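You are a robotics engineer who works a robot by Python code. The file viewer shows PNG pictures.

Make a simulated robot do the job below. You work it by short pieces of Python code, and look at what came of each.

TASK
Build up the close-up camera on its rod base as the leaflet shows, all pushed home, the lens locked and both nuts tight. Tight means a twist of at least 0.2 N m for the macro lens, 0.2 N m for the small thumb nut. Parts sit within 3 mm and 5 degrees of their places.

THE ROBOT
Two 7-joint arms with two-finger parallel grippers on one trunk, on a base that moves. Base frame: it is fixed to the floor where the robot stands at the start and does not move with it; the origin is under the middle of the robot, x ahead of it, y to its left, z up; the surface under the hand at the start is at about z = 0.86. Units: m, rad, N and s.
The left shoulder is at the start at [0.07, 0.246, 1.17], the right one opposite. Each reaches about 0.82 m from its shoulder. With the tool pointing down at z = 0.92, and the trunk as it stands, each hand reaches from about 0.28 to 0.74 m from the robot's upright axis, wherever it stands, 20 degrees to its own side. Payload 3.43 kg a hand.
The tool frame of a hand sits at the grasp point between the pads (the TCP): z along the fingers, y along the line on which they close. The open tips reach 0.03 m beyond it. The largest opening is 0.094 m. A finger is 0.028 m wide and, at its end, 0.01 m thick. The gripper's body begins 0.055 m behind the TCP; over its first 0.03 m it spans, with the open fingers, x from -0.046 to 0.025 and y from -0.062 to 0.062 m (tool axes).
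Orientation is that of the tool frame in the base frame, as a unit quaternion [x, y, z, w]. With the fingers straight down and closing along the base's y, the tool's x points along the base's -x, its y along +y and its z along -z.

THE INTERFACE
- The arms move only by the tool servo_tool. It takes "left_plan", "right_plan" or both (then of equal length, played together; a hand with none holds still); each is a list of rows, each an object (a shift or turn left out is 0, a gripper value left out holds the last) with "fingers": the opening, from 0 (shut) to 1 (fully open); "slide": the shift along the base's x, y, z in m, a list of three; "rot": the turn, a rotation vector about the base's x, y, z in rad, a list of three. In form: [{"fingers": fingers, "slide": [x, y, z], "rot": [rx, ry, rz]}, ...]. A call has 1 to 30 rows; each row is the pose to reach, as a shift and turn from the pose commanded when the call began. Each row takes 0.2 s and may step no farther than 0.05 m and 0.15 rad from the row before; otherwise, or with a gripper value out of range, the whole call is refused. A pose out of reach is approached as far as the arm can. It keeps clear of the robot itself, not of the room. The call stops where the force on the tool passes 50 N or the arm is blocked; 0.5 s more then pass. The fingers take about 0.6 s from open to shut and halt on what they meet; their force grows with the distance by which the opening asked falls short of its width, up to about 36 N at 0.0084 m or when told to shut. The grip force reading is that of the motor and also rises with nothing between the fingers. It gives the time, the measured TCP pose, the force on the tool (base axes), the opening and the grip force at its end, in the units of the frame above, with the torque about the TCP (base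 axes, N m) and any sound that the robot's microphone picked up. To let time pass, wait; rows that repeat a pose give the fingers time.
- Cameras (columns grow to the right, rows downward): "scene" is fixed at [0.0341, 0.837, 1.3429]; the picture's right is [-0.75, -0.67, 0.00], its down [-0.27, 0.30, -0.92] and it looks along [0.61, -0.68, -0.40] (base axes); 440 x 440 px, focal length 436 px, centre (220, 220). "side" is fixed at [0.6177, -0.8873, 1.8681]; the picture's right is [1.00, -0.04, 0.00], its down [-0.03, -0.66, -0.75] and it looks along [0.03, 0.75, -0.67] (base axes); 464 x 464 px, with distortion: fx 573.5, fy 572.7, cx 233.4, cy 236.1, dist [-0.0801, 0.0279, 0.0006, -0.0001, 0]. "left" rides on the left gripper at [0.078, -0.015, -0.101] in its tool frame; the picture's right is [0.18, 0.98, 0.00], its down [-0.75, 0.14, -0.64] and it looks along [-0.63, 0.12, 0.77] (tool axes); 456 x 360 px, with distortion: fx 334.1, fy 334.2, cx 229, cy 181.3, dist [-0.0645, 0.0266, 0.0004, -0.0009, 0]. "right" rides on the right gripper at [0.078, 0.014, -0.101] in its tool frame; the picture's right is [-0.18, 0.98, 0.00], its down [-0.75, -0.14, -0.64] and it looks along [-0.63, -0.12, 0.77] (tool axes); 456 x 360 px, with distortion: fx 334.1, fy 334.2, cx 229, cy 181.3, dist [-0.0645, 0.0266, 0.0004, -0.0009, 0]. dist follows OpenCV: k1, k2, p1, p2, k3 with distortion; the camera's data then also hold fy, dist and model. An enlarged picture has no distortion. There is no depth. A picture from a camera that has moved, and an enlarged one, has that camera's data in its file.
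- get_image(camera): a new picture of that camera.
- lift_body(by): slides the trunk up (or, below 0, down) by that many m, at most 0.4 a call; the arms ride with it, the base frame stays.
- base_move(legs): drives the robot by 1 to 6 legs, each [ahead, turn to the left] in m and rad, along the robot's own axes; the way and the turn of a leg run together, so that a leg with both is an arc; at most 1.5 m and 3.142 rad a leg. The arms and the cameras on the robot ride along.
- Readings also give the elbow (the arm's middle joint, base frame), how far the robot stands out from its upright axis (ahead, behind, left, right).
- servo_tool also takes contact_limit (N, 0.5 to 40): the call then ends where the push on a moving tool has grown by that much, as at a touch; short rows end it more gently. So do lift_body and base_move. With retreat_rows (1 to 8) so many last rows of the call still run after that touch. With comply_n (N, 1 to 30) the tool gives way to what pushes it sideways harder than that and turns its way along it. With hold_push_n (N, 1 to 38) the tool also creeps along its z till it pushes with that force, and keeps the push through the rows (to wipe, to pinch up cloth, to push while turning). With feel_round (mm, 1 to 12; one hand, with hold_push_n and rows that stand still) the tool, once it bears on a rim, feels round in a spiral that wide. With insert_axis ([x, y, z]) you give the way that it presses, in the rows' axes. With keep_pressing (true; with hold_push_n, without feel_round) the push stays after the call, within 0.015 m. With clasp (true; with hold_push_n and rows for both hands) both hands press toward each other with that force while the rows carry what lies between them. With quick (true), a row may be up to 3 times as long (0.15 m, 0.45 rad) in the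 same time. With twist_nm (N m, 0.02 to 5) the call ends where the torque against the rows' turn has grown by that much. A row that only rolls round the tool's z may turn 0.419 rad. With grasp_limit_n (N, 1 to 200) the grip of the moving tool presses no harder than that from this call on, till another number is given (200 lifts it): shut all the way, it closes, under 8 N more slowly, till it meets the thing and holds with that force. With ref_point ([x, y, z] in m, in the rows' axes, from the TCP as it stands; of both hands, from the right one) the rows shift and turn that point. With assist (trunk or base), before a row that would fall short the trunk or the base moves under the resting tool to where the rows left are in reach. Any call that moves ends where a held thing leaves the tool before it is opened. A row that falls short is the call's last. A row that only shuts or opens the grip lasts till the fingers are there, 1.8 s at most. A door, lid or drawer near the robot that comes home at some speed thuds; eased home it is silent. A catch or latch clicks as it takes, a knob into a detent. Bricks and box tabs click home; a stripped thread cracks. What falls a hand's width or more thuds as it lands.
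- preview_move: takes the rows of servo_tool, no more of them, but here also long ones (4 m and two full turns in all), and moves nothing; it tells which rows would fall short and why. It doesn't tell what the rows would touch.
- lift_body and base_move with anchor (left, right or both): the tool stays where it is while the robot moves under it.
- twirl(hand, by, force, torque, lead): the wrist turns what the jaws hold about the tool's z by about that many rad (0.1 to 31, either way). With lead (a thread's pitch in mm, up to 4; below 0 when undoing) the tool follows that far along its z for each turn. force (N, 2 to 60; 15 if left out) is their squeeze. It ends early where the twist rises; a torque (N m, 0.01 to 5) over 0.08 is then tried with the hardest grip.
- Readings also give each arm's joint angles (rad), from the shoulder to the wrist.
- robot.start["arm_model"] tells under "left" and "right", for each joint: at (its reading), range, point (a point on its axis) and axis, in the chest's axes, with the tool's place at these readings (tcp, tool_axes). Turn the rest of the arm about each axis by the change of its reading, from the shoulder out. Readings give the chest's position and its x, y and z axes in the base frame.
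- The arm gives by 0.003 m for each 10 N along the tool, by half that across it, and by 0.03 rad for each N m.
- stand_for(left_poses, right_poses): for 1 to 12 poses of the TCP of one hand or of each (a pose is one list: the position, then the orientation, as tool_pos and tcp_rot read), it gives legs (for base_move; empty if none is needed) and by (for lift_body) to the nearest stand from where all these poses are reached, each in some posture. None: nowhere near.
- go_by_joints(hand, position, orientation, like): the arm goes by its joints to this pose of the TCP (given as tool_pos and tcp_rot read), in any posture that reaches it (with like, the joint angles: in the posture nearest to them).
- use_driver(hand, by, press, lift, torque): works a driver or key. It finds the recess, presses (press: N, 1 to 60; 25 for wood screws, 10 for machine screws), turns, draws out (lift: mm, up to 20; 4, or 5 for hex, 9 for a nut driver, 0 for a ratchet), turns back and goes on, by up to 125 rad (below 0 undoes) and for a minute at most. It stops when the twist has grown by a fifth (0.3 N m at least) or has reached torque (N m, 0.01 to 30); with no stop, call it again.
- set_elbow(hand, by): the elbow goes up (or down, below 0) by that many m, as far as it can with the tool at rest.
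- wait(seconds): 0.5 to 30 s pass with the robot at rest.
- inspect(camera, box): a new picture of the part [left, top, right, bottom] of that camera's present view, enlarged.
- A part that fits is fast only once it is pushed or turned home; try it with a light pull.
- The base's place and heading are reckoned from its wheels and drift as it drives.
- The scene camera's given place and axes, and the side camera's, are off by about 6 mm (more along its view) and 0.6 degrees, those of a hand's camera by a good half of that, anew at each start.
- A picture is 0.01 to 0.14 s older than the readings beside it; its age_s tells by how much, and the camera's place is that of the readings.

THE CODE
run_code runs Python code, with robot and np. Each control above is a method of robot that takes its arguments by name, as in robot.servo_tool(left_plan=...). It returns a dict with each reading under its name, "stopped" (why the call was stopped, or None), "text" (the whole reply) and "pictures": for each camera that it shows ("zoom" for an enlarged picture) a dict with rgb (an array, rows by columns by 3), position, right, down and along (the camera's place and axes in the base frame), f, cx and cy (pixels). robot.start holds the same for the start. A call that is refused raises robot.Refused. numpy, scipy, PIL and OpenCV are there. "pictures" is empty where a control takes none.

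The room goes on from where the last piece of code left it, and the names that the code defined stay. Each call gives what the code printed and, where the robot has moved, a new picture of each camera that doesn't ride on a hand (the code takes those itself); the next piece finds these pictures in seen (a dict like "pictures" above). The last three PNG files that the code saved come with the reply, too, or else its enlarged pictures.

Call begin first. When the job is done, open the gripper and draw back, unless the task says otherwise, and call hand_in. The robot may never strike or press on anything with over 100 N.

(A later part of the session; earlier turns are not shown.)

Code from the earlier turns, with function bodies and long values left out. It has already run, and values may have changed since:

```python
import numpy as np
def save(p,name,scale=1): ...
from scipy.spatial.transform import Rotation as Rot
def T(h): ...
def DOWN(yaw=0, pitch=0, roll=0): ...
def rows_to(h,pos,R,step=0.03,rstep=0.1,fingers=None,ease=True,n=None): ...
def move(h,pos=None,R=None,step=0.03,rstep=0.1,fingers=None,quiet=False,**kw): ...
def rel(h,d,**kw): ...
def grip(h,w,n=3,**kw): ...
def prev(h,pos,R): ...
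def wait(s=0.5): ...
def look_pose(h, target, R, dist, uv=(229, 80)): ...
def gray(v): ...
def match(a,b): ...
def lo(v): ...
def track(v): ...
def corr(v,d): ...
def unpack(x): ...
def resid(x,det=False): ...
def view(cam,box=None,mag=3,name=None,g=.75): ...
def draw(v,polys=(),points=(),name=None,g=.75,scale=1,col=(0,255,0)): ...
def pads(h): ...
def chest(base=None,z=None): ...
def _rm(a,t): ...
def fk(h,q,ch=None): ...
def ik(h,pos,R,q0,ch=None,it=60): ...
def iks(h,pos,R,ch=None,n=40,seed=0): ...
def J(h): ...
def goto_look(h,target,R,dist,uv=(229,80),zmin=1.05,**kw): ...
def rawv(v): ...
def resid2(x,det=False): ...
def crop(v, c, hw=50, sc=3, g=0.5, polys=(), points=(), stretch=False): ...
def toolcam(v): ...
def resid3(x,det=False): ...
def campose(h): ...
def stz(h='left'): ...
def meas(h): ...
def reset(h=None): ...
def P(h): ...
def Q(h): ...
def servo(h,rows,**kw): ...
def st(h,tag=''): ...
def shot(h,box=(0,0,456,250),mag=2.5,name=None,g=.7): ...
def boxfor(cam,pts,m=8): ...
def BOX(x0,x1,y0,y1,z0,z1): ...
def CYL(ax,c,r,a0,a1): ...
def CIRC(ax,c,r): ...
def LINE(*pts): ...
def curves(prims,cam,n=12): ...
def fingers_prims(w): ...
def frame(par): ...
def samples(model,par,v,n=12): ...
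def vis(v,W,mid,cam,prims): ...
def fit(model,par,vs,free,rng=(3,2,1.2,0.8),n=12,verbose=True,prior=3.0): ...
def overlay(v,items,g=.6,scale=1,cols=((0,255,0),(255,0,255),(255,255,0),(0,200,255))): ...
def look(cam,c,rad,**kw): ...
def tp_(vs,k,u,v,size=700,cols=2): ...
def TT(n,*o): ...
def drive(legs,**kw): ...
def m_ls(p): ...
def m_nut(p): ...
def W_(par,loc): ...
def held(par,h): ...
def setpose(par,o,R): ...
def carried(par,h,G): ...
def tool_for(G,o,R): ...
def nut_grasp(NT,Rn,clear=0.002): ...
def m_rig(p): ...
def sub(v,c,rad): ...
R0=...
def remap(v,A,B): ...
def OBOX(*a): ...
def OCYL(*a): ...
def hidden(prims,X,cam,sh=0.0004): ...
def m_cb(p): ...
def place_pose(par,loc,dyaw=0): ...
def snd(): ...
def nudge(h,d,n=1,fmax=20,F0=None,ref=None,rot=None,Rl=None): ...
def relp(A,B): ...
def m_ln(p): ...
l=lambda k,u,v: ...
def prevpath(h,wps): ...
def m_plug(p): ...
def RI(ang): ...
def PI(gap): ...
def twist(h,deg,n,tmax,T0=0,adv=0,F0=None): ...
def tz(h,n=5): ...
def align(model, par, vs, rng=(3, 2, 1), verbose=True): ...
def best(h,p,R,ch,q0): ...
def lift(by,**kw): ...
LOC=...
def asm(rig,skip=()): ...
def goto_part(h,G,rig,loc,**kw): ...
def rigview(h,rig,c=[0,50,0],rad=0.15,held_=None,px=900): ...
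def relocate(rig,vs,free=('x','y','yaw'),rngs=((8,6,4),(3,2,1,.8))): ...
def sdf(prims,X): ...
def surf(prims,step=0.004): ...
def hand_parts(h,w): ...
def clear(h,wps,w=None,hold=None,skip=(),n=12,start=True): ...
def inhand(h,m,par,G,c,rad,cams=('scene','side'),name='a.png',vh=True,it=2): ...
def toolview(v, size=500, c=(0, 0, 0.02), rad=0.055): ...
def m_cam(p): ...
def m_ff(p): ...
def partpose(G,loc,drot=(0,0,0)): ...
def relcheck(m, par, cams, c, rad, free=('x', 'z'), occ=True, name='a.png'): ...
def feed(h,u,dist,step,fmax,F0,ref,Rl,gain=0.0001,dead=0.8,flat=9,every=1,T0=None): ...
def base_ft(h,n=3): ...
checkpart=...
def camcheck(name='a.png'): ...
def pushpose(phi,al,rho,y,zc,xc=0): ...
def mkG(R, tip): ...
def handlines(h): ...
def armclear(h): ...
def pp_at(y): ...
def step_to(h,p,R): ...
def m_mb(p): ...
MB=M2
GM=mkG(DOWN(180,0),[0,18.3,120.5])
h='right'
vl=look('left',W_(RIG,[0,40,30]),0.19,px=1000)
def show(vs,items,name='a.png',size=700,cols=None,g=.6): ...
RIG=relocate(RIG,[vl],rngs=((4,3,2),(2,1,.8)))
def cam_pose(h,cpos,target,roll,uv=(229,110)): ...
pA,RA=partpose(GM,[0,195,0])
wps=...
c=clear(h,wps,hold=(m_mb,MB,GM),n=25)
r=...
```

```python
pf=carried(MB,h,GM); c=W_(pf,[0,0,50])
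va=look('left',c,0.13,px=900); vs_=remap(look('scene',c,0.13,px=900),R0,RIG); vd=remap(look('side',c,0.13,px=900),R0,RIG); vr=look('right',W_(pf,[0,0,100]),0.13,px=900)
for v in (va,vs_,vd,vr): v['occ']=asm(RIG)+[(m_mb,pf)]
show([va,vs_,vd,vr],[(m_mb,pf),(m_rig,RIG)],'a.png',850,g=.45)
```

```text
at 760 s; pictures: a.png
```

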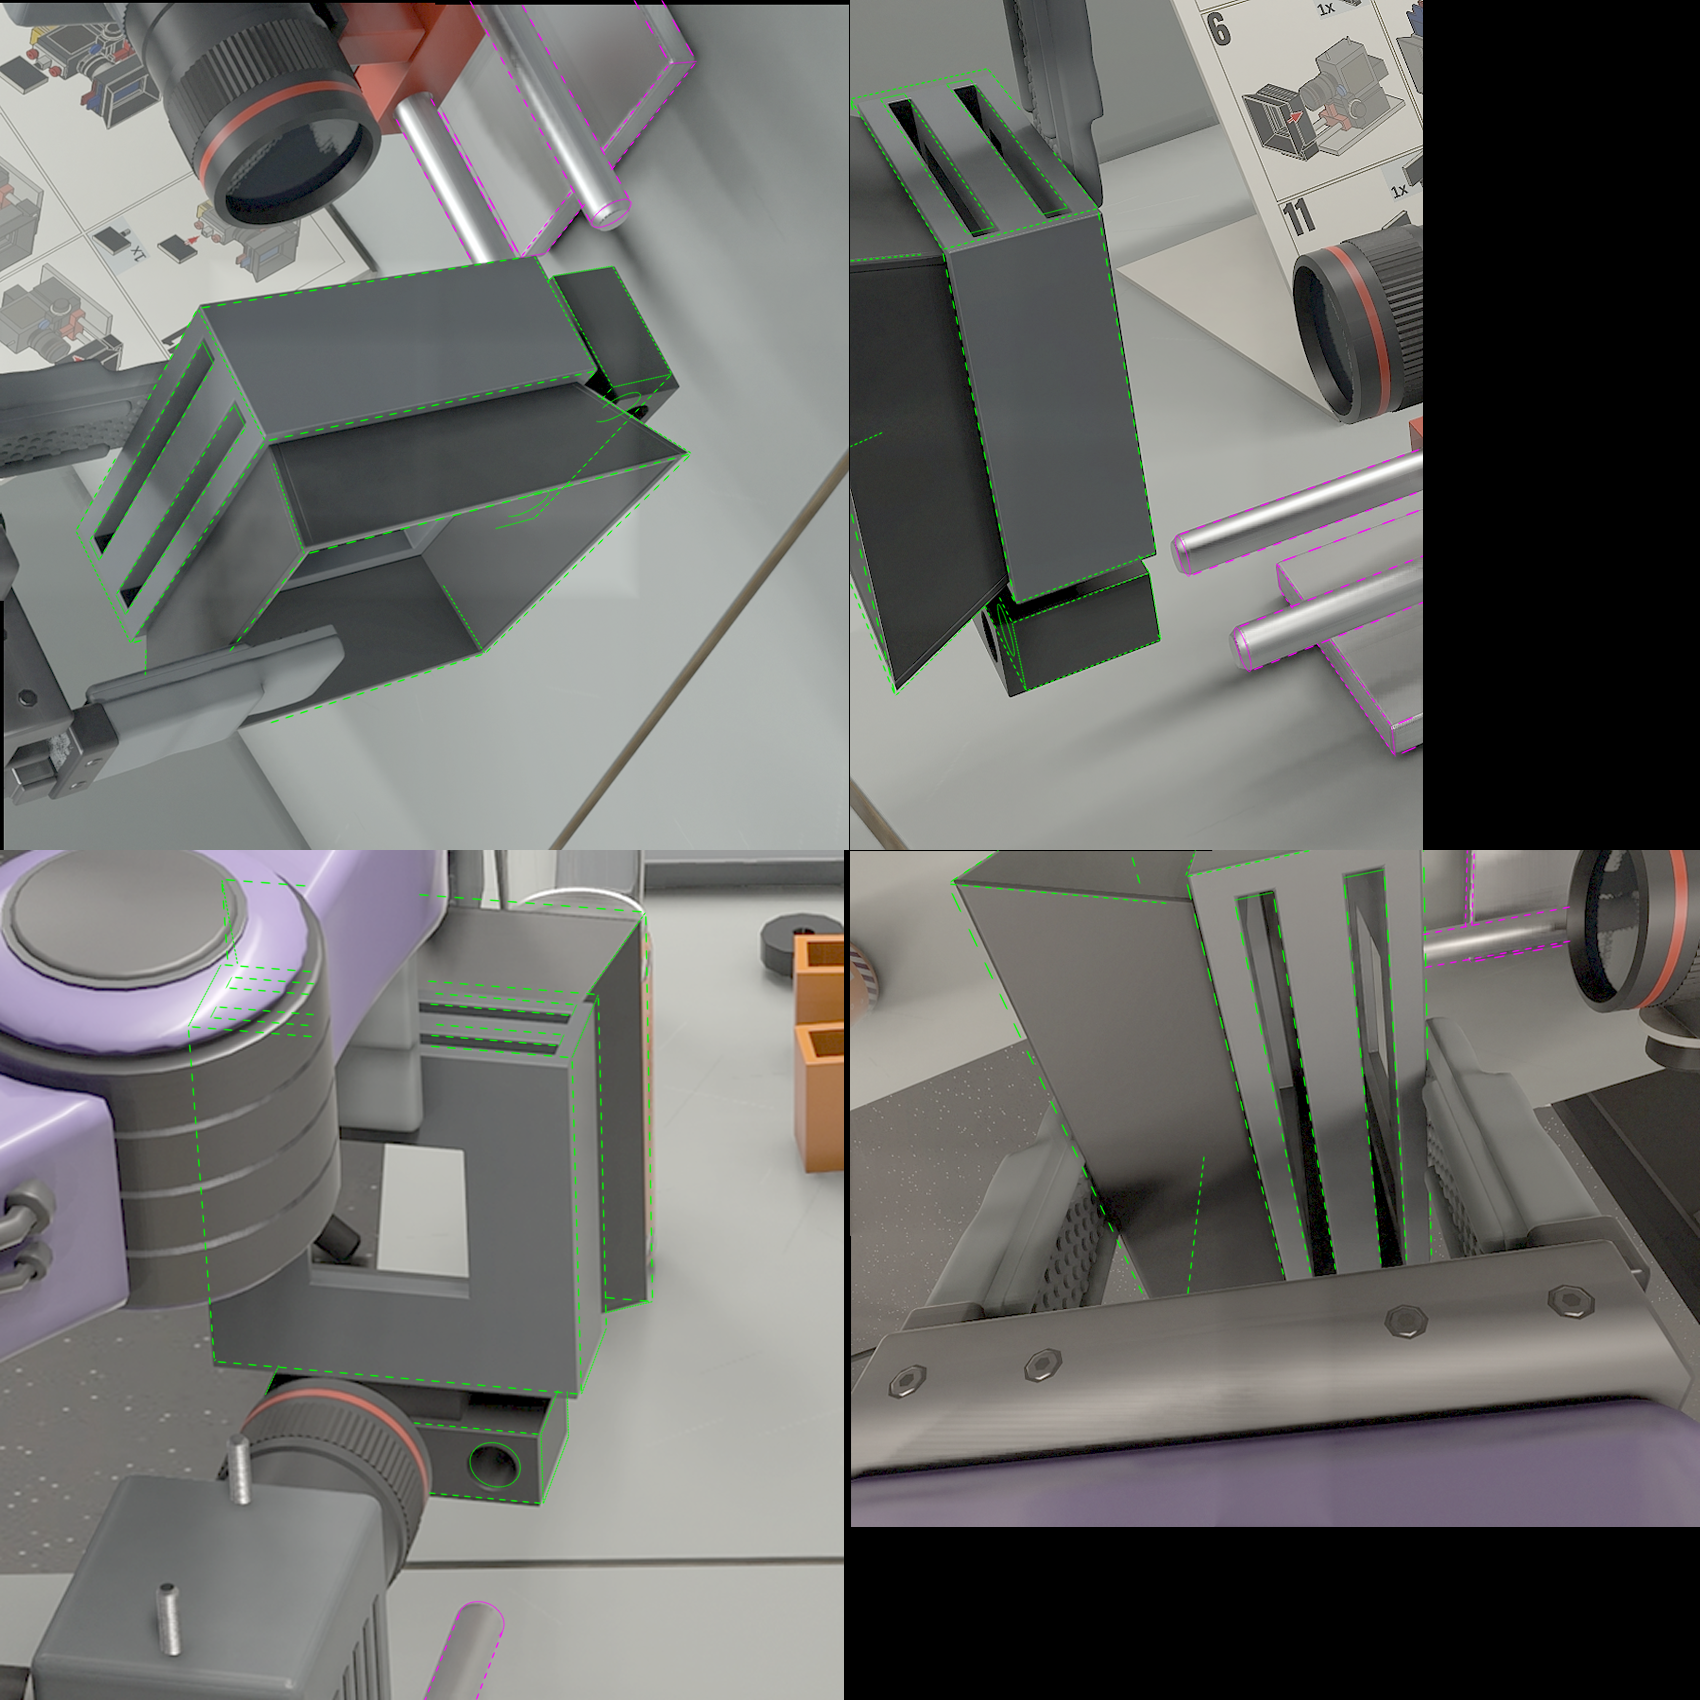

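```python
def m_mb(p):
    zc=p['zc']; H=p['H']; h0=p['h0']; yh=p['yh']; t=p['t']; tf=p.get('tf',24)
    pr=[BOX(-p['fw'],p['fw'],-t,tf,-12.5,12.5),BOX(-p['w'],p['w'],-t,t,zc-p['hh'],zc+p['hh']),OBOX(-20,20,-t,t,12.5,zc-p['hh']),OBOX(-h0-3,h0+3,t,t+12,zc-h0-3,zc+h0+3),OBOX(-h0-6,h0+6,t+12,t+24,zc-h0-6,zc+h0+6)]
    pr+=[CIRC(1,[sx*30,yy,0],8) for sx in(-1,1) for yy in(-t,tf)]
    c=[(-1,-1),(1,-1),(1,1),(-1,1),(-1,-1)]
    pr.append(LINE(*[[a*H,yh,zc+b*p['Hz']] for a,b in c])); pr+=[LINE([a*H,yh,zc+b*p['Hz']],[a*h0,t,zc+b*(h0+p['Hz']-H)]) for a,b in c[:4]]
    for ys in(p['s1'],p['s2']): pr.append(LINE(*[[a*p['sl'],ys+b*p['sw'],zc+p['hh']] for a,b in c]))
    return pr
MB['tf']=24.; pf=carried(MB,h,GM)
# tie each outside view to the rig first
def tie(v,rig=None):
    rig=rig or RIG; r1=fit(m_rig,rig,[v],['x','y','z'],rng=(3,2,1),prior=1.,verbose=False); print('tie',relp(rig,r1)[0]); w=dict(v); w['position']=v['position']-(frame(r1)[0]-frame(rig)[0]); return w
VV=[tie(va),tie(vs_),tie(vd)]
p=pf
for k in range(2):
    for v in VV+[vr]: v['occ']=asm(RIG)
    p=fit(m_mb,p,VV+[vr],['x','y','z','yaw','rx','ry','tf','w','hh','zc','t','H','Hz','yh','s1','s2','sl','sw','fw'],rng=(3,2,1,.7),prior=2)
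print(relp(pf,p)); print(relp(RIG,p))
show(VV+[vr],[(m_mb,p)],'a.png',850,g=.45)
```

```text
tie [-0.2   0.07  0.42]
tie [0.2  0.12 0.14]
tie [-0.65 -0.39 -0.34]
{'x': 582.83, 'y': 627.17, 'z': 948.84, 'yaw': -11.96, 'rx': 0.48, 'ry': 0.13, 'tf': 24.39, 'w': 57.81, 'hh': 56.55, 'zc': 84.21, 't': 20.17, 'H': 65.3, 'Hz': 65.89, 'yh': 54.29, 's1': -10.42, 's2': 8.52, 'sl': 52.85, 'sw': 3.33, 'fw': 44.63} [(288, 0.1), (278, 0.08), (277, 0.1), (82, 0.2)]
{'x': 582.86, 'y': 627.15, 'z': 948.85, 'yaw': -11.96, 'rx': 0.48, 'ry': 0.13, 'tf': 24.41, 'w': 57.79, 'hh': 56.58, 'zc': 84.18, 't': 20.19, 'H': 65.21, 'Hz': 65.84, 'yh': 54.25, 's1': -10.42, 's2': 8.52, 'sl': 52.82, 'sw': 3.33, 'fw': 44.62} [(287, 0.1), (278, 0.1), (283, 0.1), (81, 0.19)]
(array([-0.28,  0.27, -0.63]), array([0.46, 0.09, 0.07]))
(array([ -0.46, 185.48,  39.19]), array([0.48, 0.13, 0.26]))
at 760 s; pictures: a.png
```

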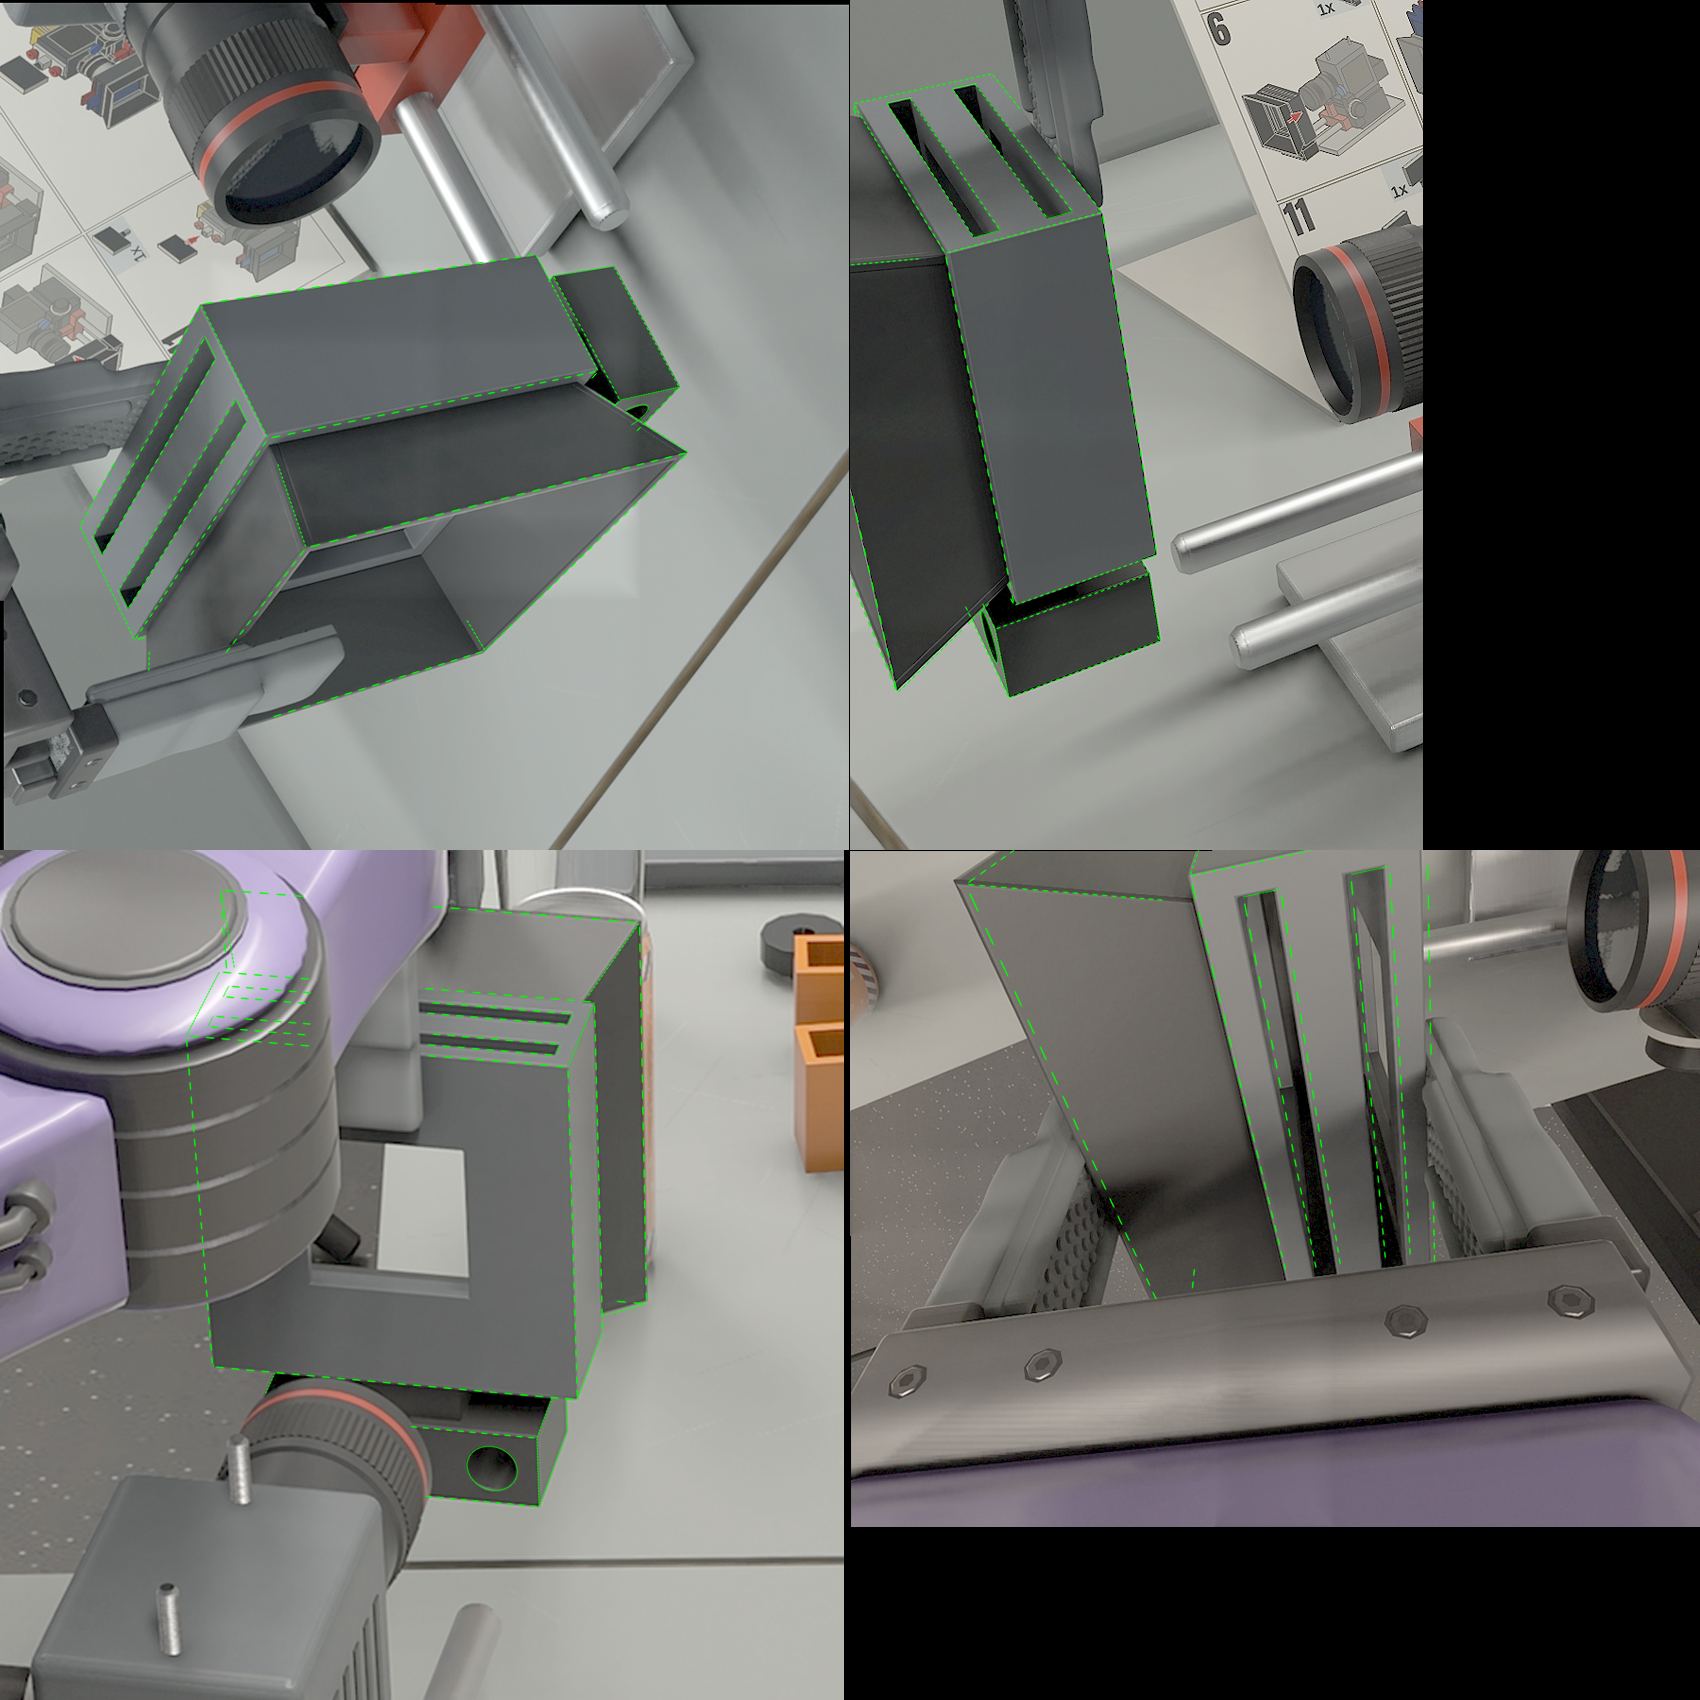

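```python
MB=dict(p); Gn=held(p,h); dr=(GM[1].inv()*Gn[1]).as_rotvec(); GM0=GM; GM=(Gn[0],GM[1]*Rot.from_rotvec(dr*0.5))
w1=partpose(GM,[0,180,0]); w2=partpose(GM,[0,166,0])
c=clear(h,[w1,w2],hold=(m_mb,MB,GM))
move(h,*w1,step=0.012,quiet=True,contact_limit=6); move(h,*w2,step=0.005,quiet=True,contact_limit=5); wait(); st(h)
relcheck(m_mb,carried(MB,h,GM),['scene','side'],[0,140,30],0.10)
relcheck(m_mb,carried(MB,h,GM),['left'],[0,140,30],0.10,name='b.png')
```

```text
clear: [('held/rig', 8.2), ('held/table', 37.2), ('fing/ln', 48.1), ('held/ln', 57.4), ('palm/ln', 97.7), ('held/ls', 100.0)]
 right p [0.5832 0.6263 1.0608] z [-0.001 -0.005 -1.   ] y [-0.213 -0.977  0.005] F [ 0.19  0.11 -3.8 ] T [ 0.05  0.   -0.03] op 0.077 g 36.1 elb [0.55 0.3  1.21] stop None
scene rig off [0.28 0.2  0.04] part off [ 0.35 -0.81  0.15] across view [ 0.07 -0.74  0.34] view dir [ 0.8  -0.19 -0.57]
side rig off [-0.33 -0.42 -0.41] part off [-0.37  0.09 -0.26] across view [-0.3  -0.15 -0.1 ] view dir [-0.22  0.82 -0.54]
left rig off [-0.42 -0.17  0.38] part off [-0.17 -0.14  0.83] across view [ 0.22 -0.36  0.46] view dir [ 0.68 -0.38 -0.63]
at 764 s; pictures: scene, side, a.png, b.png
```

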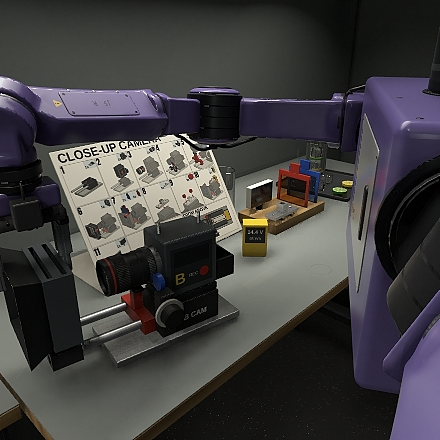

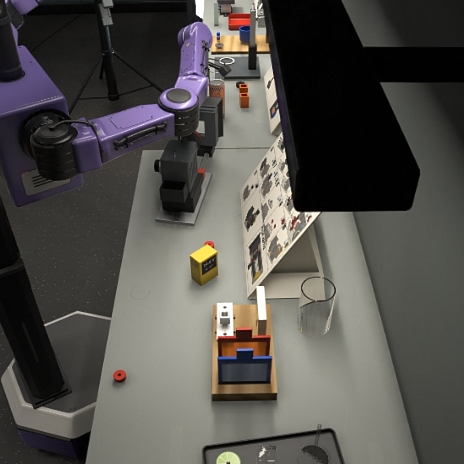

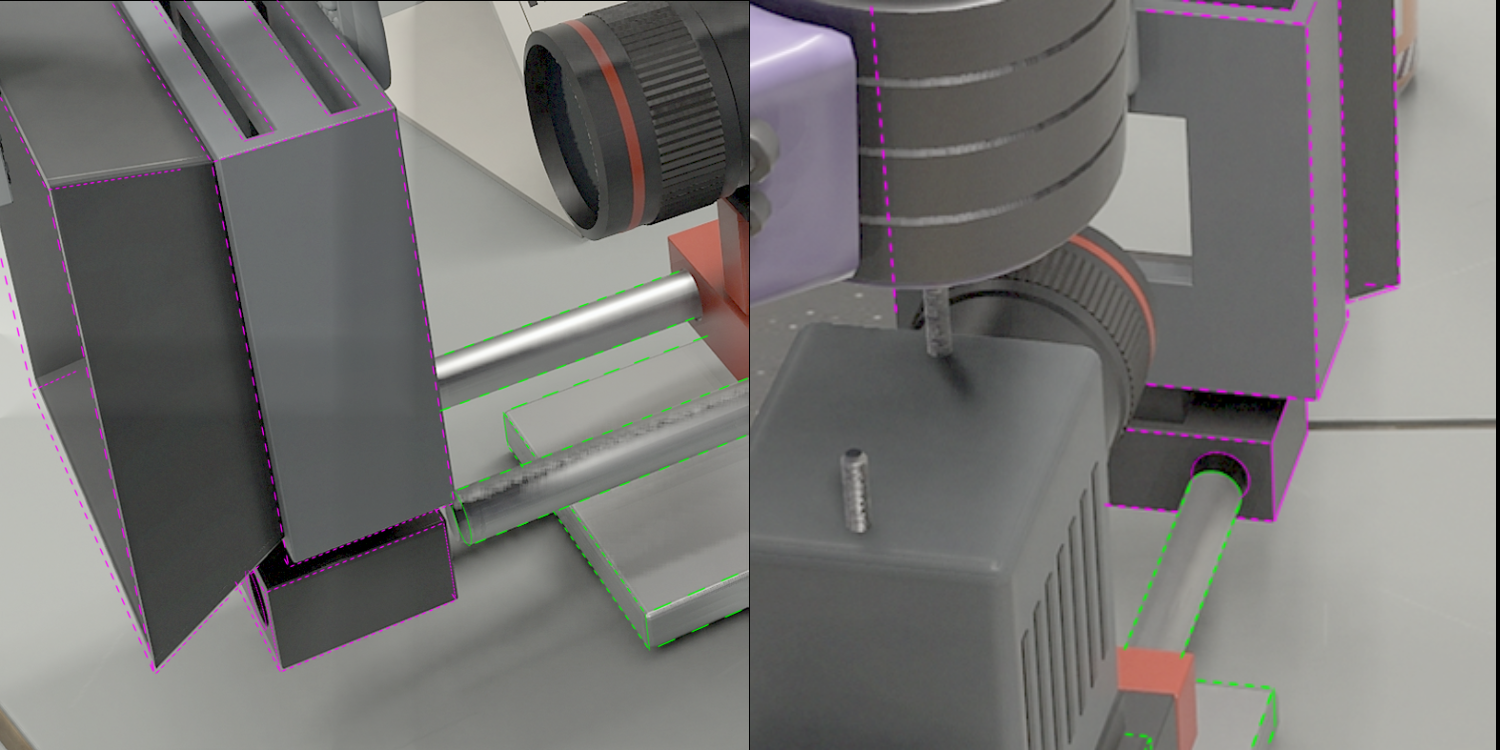

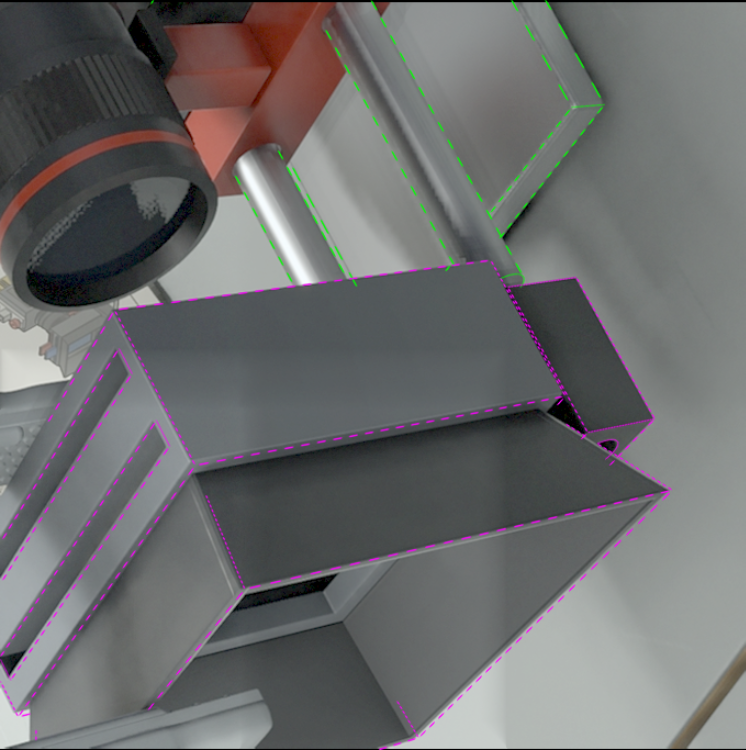

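```python
Rl=frame(RIG)[1]; ref=partpose(GM,[0,0,0])[0]; F0,T0=base_ft(h); u=Rl.apply([0,-1,0])
print(F0,T0)
feed(h,u,0.018,0.0015,6,F0,ref,Rl,T0=T0)
```

```text
[-0.17    0.21   -3.7767] [0.0667 0.0033 0.0033]
cmd [ -0.1 164.6   0.1] meas [  0.  164.8   0.3] F [ 0.4 -0.1 -0.3] T [-0.01 -0.    0.02] 
cmd [ -0.1 163.1   0.1] meas [  0.  163.8   0.5] F [ 0.2 -0.6  0.2] T [-0.01 -0.04 -0.  ] 
cmd [ -0.1 161.6   0.1] meas [ -1.2 161.6  -0.5] F [ 0.2 -0.4  0. ] T [-0.02 -0.02  0.04] 
cmd [ -0.1 160.1   0.1] meas [ -0.2 159.5   0.4] F [0.3 0.  0.2] T [ 0.02 -0.02 -0.03] 
cmd [ -0.1 158.6   0.1] meas [ -0.9 158.2   0.2] F [ 0.3 -0.1 -0.4] T [-0.05 -0.03  0.02] 
cmd [ -0.1 157.1   0.1] meas [ -0.2 156.8  -1.1] F [ 0.2 -0.3 -0.1] T [-0.03 -0.03  0.02] 
cmd [ -0.1 155.6   0.1] meas [ -0.8 155.2   0.6] F [ 0.2 -0.6 -0.1] T [-0.06 -0.06  0.02] 
cmd [ -0.1 154.1   0.1] meas [ -1.2 154.3   0.1] F [ 0.2 -0.3 -0.6] T [ 0.04  0.02 -0.03] 
cmd [ -0.1 152.6   0.1] meas [ -0.3 152.2   0. ] F [-0.2 -0.3 -0. ] T [-0.01 -0.02 -0.  ] 
cmd [ -0.1 151.1   0.1] meas [ -0.3 151.    0. ] F [ 0.1 -0.6  0.4] T [-0.05  0.01 -0.  ] 
cmd [ -0.1 149.6   0.1] meas [  0.1 149.8  -0.6] F [ 0.4 -0.2 -0.1] T [ 0.01 -0.02  0.01] 
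cmd [ -0.1 148.1   0.1] meas [ -0.5 147.6  -0.1] F [0.3 0.1 0.4] T [-0.04 -0.07  0.06]
at 774 s; pictures: scene, side
```

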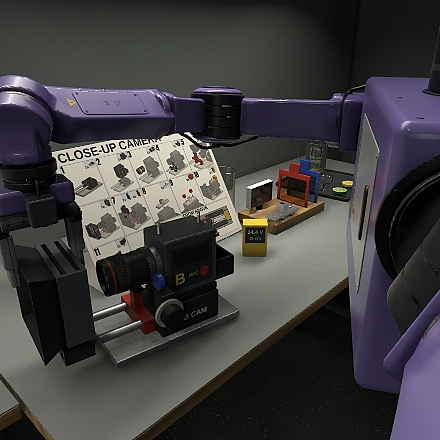

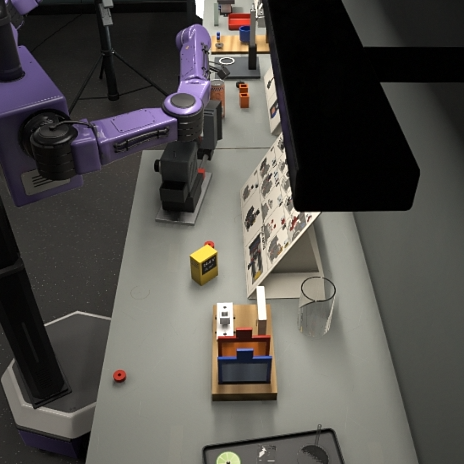

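```python
r=feed(h,u,0.035,0.0035,4,F0,ref,Rl,T0=T0,every=2)
if r=='done': feed(h,u,0.007,0.0007,2.5,F0,ref,Rl,T0=T0)
v=look('scene',W_(RIG,[0,90,70]),0.13,px=900); save(v,'a.png')
```

```text
cmd [ -0.1 144.6   0.1] meas [  0.4 145.3   0.3] F [ 0.3  0.1 -0.8] T [ 0.02 -0.02 -0.  ] 
cmd [ -0.1 137.6   0. ] meas [ -0.6 137.5   0.9] F [ 0.1 -0.  -0. ] T [-0.06 -0.05 -0.  ] 
cmd [ -0.1 130.6   0. ] meas [  0.6 130.   -0.2] F [ 0.1 -0.  -0.3] T [-0.01 -0.05 -0.02] 
cmd [ -0.1 123.6   0. ] meas [  0.2 122.9  -0.4] F [ 0.2 -0.4 -0.5] T [-0.01 -0.05 -0.03] 
cmd [ -0.1 116.6   0. ] meas [ -0.3 116.7  -0. ] F [ 0.1  0.2 -0.6] T [ 0.04 -0.02  0.03] 
cmd [ -0.1 113.1   0. ] meas [  0.6 112.9  -0.5] F [ 0.5  0.  -1.1] T [ 0.02 -0.07  0.06] 
cmd [ -0.1 112.4   0. ] meas [  0.6 113.3   0.4] F [-0.6 -0.1 -1.8] T [ 0.02  0.   -0.03] 
cmd [ -0.1 111.7  -0.1] meas [ -0.4 110.9  -0.4] F [ 0.1 -0.2  0. ] T [-0.04 -0.01  0.02] 
cmd [ -0.1 111.   -0.1] meas [ -0.6 110.9   0. ] F [-0.2 -0.1  0.1] T [-0.01 -0.06 -0.03] 
cmd [ -0.1 110.3  -0.1] meas [ -0.6 110.9  -0. ] F [ 0.3 -0.4  0.4] T [-0.02  0.01 -0.  ] 
cmd [ -0.1 109.6  -0.1] meas [  0.1 109.2   1.2] F [ 0.   0.1 -0.2] T [-0.04 -0.02  0.02] 
cmd [ -0.1 108.9  -0.1] meas [  0.1 109.1   1. ] F [-0.2  1.4  1. ] T [ 0.03  0.01 -0.  ] 
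cmd [ -0.1 108.2  -0.1] meas [  0.4 109.4   0.9] F [-0.3  3.7  1.2] T [ 0.09 -0.04  0.02]
at 788 s; pictures: scene, side, a.png
```

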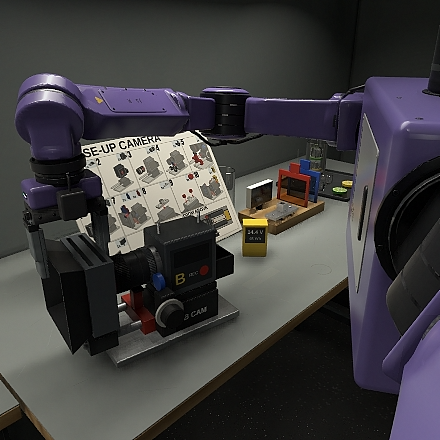

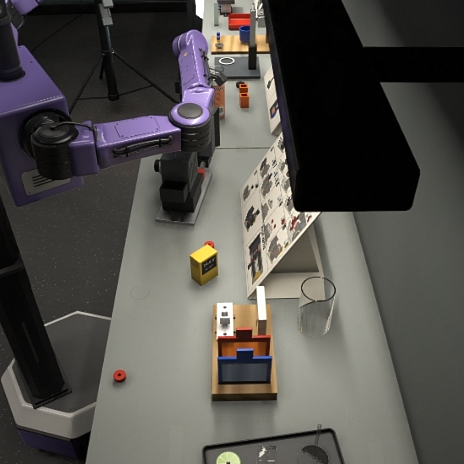

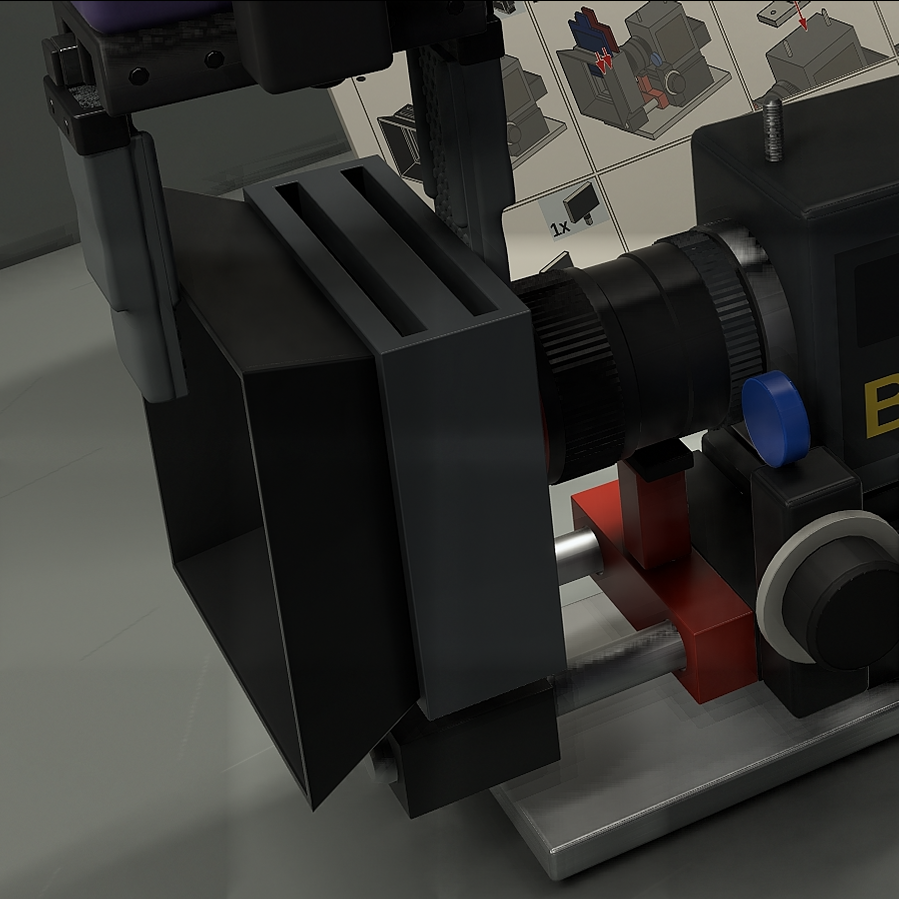

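```python
nudge(h,-u*0.0007,1,F0=F0,ref=ref,Rl=Rl)
grip(h,0.083,3); grip(h,0.089,3); st(h); print(snd())
LOC['mb']=(m_mb,dict(MB,rx=0,ry=0),np.array([0,109.1,-0.4]),Rot.identity())
pu=P(h)+[0,0,0.06]; clear(h,[(pu,Q(h))])
move(h,pu,step=0.01,contact_limit=4); wait()
vs4=[]
for cm in('left','scene','side','right'):
    v=look(cm,W_(RIG,[0,90,60]),0.14,px=900)
    if cm in('scene','side'): v=remap(v,R0,RIG)
    v['occ']=asm(RIG); vs4.append(tie(v) if cm!='right' else v)
pm=checkpart('mb',vs4[:3],free=('x','y','z','yaw','rx'))
show(vs4,asm(RIG),'a.png',850,g=.45)
```

```text
cmd [ -0.1 108.9  -0.1] meas [  0.4 109.4   0.9] F [0.4 4.  1.5] T [ 0.19 -0.04  0.01] op 0.0767 []
grip right p [0.5711 0.5704 1.0606] z [-0.001 -0.005 -1.   ] y [-0.213 -0.977  0.005] F [ 0.03  0.15 -0.75] T [ 0.   -0.03  0.03] op 0.0829 g 0.1 elb [0.58 0.24 1.21] stop None
grip right p [0.5711 0.5704 1.0606] z [-0.001 -0.005 -1.   ] y [-0.213 -0.977  0.005] F [0.   0.29 0.  ] T [0.04 0.   0.  ] op 0.0886 g 0.1 elb [0.57 0.24 1.21] stop None
 right p [0.5711 0.5704 1.0606] z [-0.001 -0.005 -1.   ] y [-0.213 -0.977  0.005] F [0.   0.29 0.  ] T [0.04 0.   0.  ] op 0.0886 g 0.1 elb [0.57 0.24 1.21] stop None
[]
clear: [('fing/mb', 4.7), ('fing/ln', 7.0), ('palm/mb', 63.6), ('fing/cb', 63.9), ('fing/ff', 65.5), ('fing/ls', 74.5)]
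move e=0.7mm 0.00deg right p [0.5716 0.5702 1.121 ] z [-0.001 -0.003 -1.   ] y [-0.213 -0.977  0.003] F [0.6 0.1 0.3] T [-0.02  0.    0.  ] op 0.0886 g 0.0 elb [0.57 0.24 1.24] stop None
tie [-0.41  0.21  0.42]
tie [-0.1   0.2   0.34]
tie [-0.38 -0.53 -0.5 ]
rig off [ 0.01 -0.01 -0.01]
{'x': 567.88, 'y': 553.62, 'z': 909.24, 'yaw': -12.61, 'rx': -0.06} [(312, 0.17), (320, 0.13), (241, 0.11)]
mb in rig (array([  0.45, 110.46,  -0.4 ]), array([-0.06,  0.  , -0.39]))
at 795 s; pictures: scene, side, a.png
```

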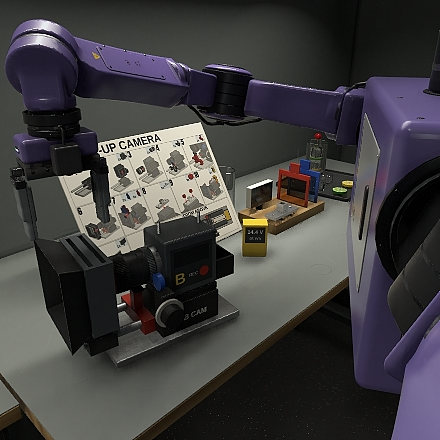

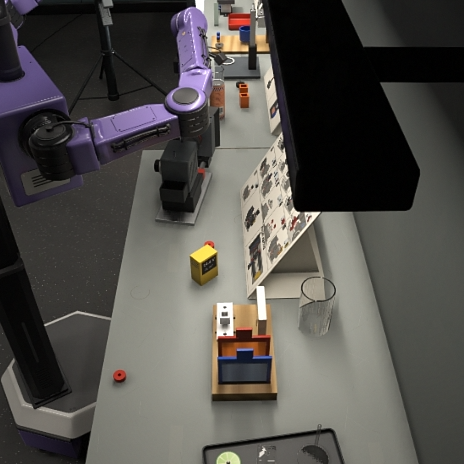

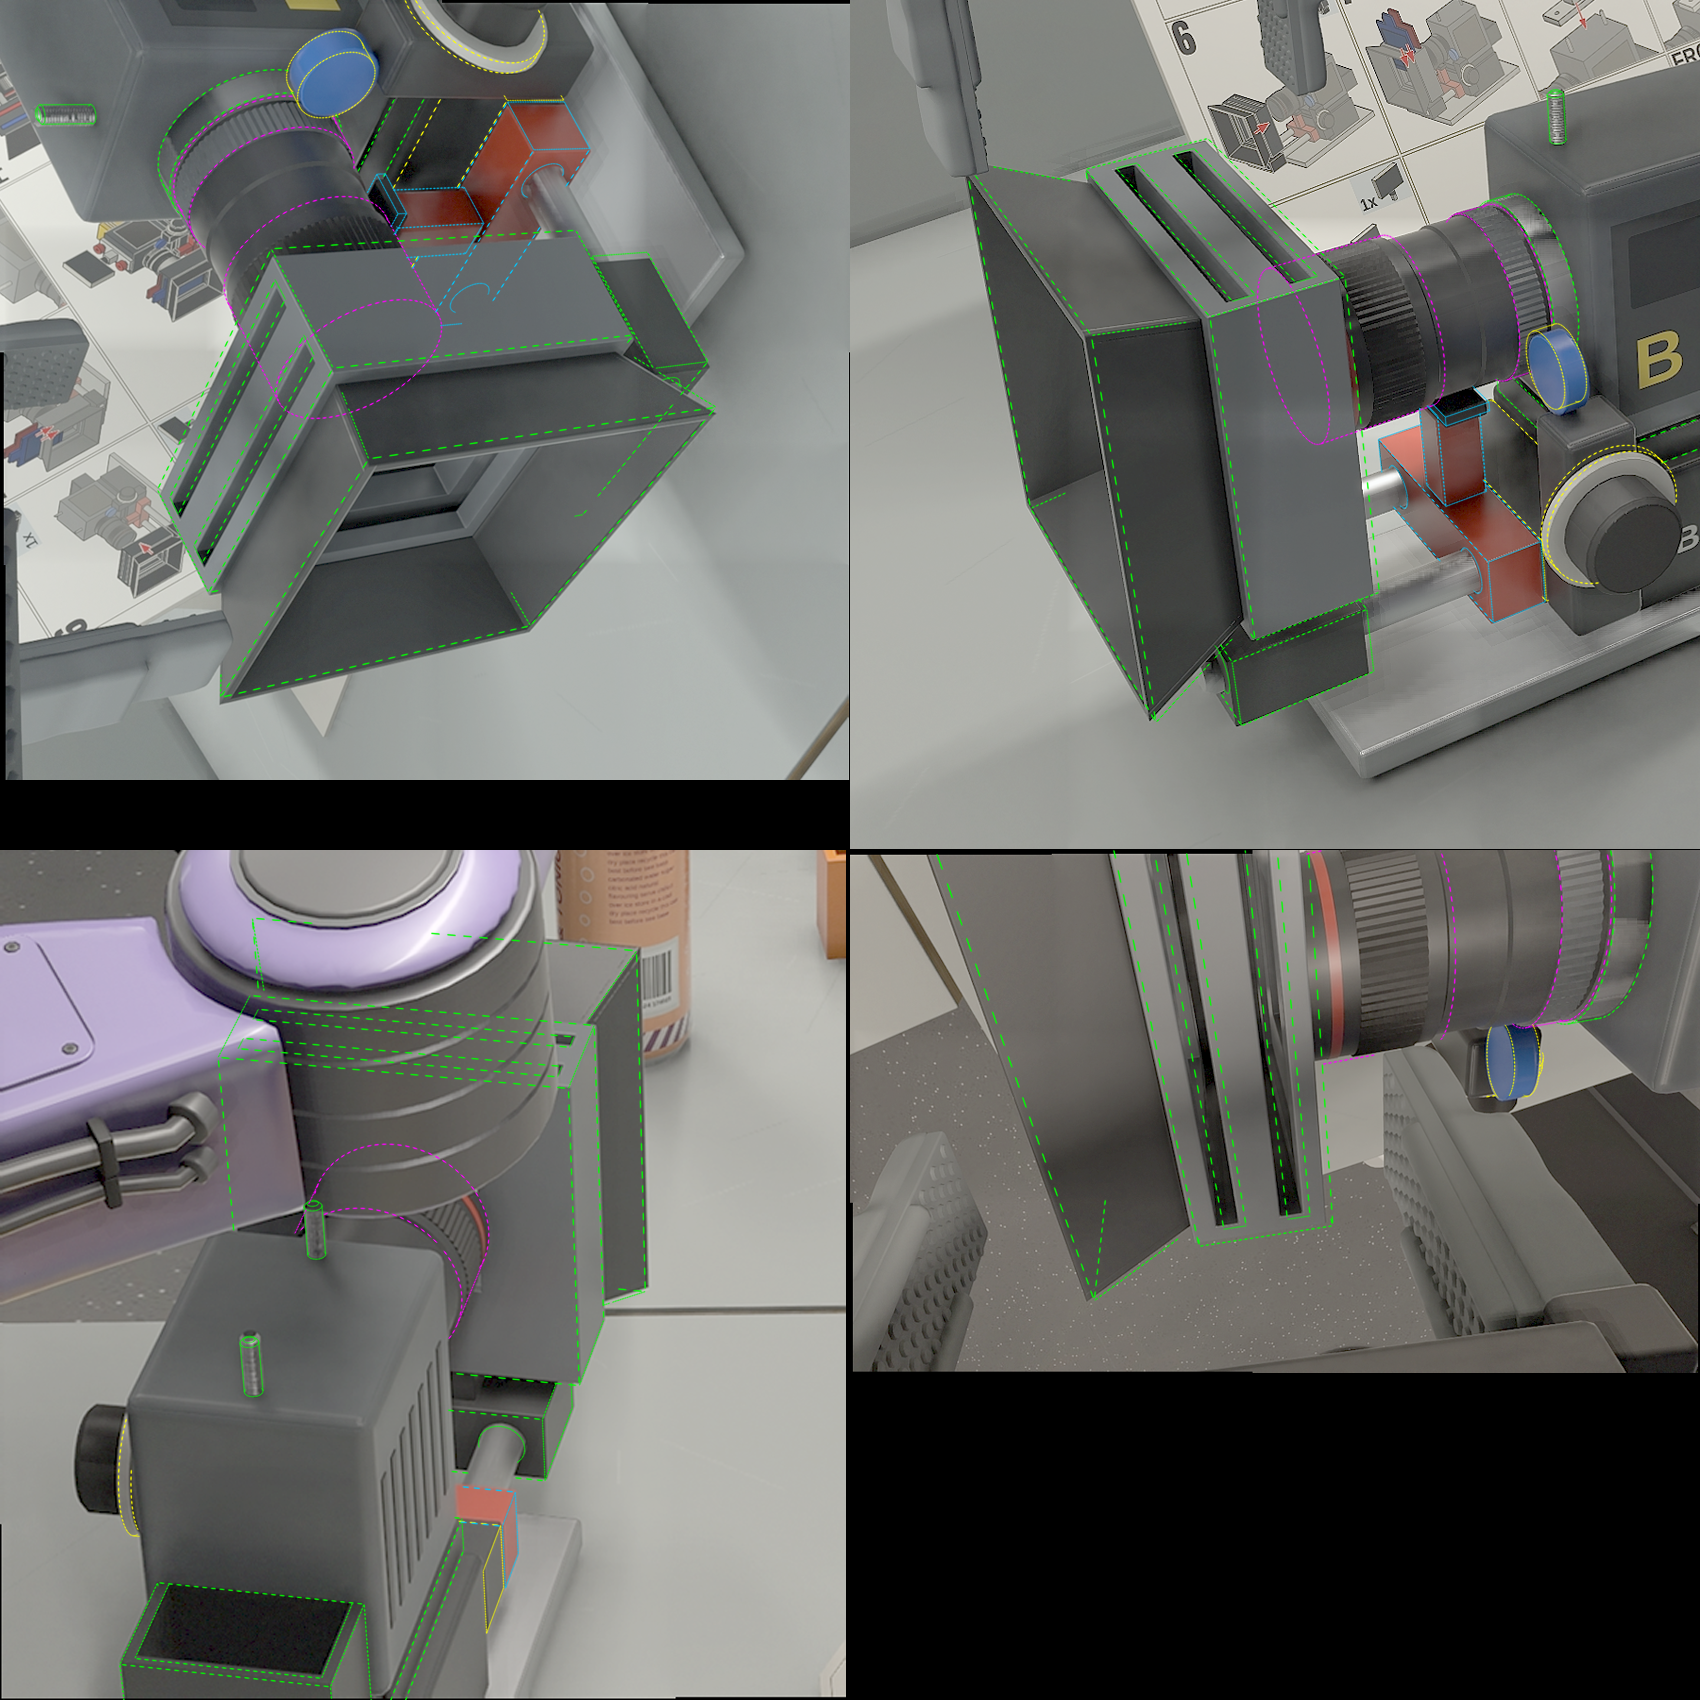

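```python
LOC['mb']=(m_mb,dict(MB,rx=0,ry=0),np.array([0.4,110.4,-0.4]),Rot.from_euler('z',-0.39,degrees=True))
Rv=DOWN(RIG['yaw']-180,0)
pv=W_(RIG,[-30,100,250]); print(clear(h,[(pv,Rv)])); r=prevpath(h,[(pv,Rv)])
move(h,pv,Rv,quiet=True); wait()
v=look('right',W_(RIG,[0,90,110]),0.09,px=1100); v['occ']=asm(RIG); vtop=v
save(v,'a.png'); print(frame(RIG)[1].inv().apply(v['position']-frame(RIG)[0]))
```

```text
clear: [('fing/mb', 41.7), ('fing/ln', 67.3), ('fing/cb', 83.9), ('fing/ff', 107.8), ('palm/mb', 124.0), ('fing/ls', 132.1)]
0.04171276622112561
right every row is in reach
[0.051  0.0841 0.356 ]
at 796 s; pictures: scene, side, a.png
```

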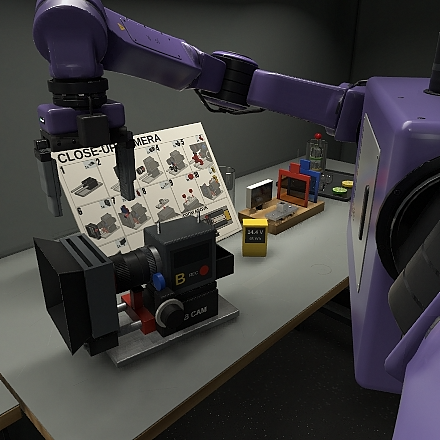

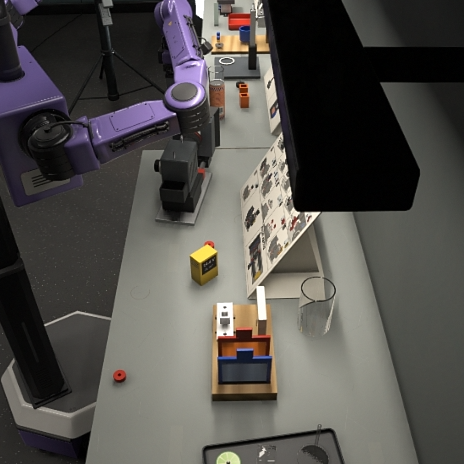

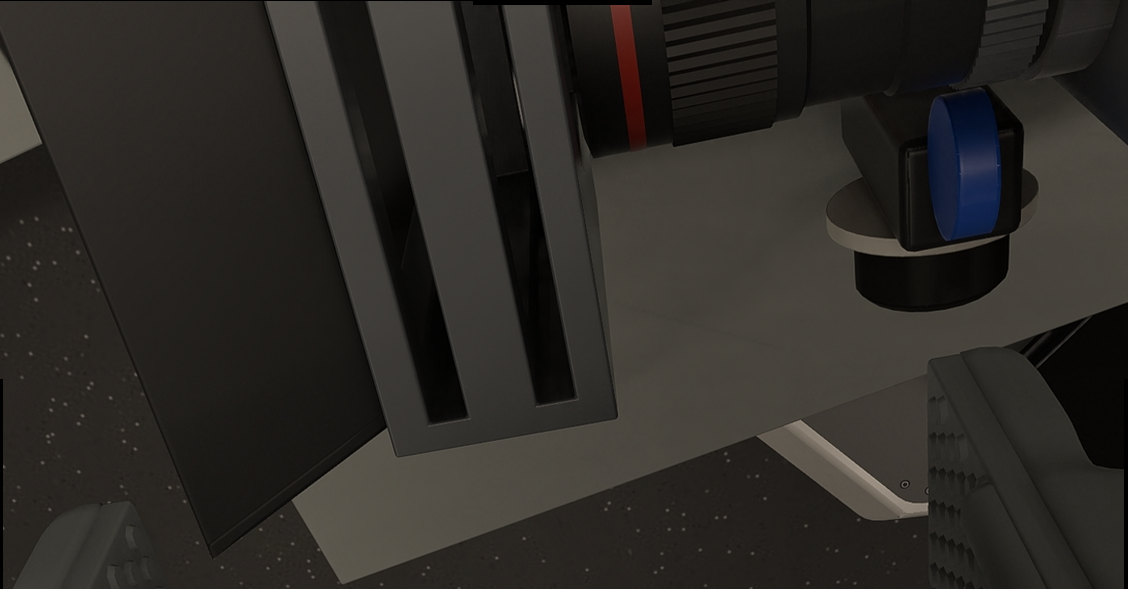

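```python
pv=W_(RIG,[55,103,215]); print(clear(h,[(pv,Rv)])); r=prevpath(h,[(pv,Rv)])
move(h,pv,Rv,quiet=True); wait()
v=look('right',W_(RIG,[0,80,110]),0.10,px=1100); v['occ']=asm(RIG); vtop=v
print(frame(RIG)[1].inv().apply(v['position']-frame(RIG)[0]))
v2=look('right',W_(RIG,[15,89,108]),0.03,px=800); save((255*(v2['rgb']/255.)**.5).astype('uint8'),'b.png')
show([v],asm(RIG)[-1:],'a.png',1100,g=.5)
```

```text
clear: [('fing/mb', 42.7), ('fing/cb', 69.9), ('fing/ln', 79.0), ('fing/ff', 120.8), ('palm/mb', 127.7), ('palm/cb', 130.8)]
0.04273941965769629
right every row is in reach
[0.1367 0.0876 0.3216]
at 798 s; pictures: scene, side, b.png, a.png
```

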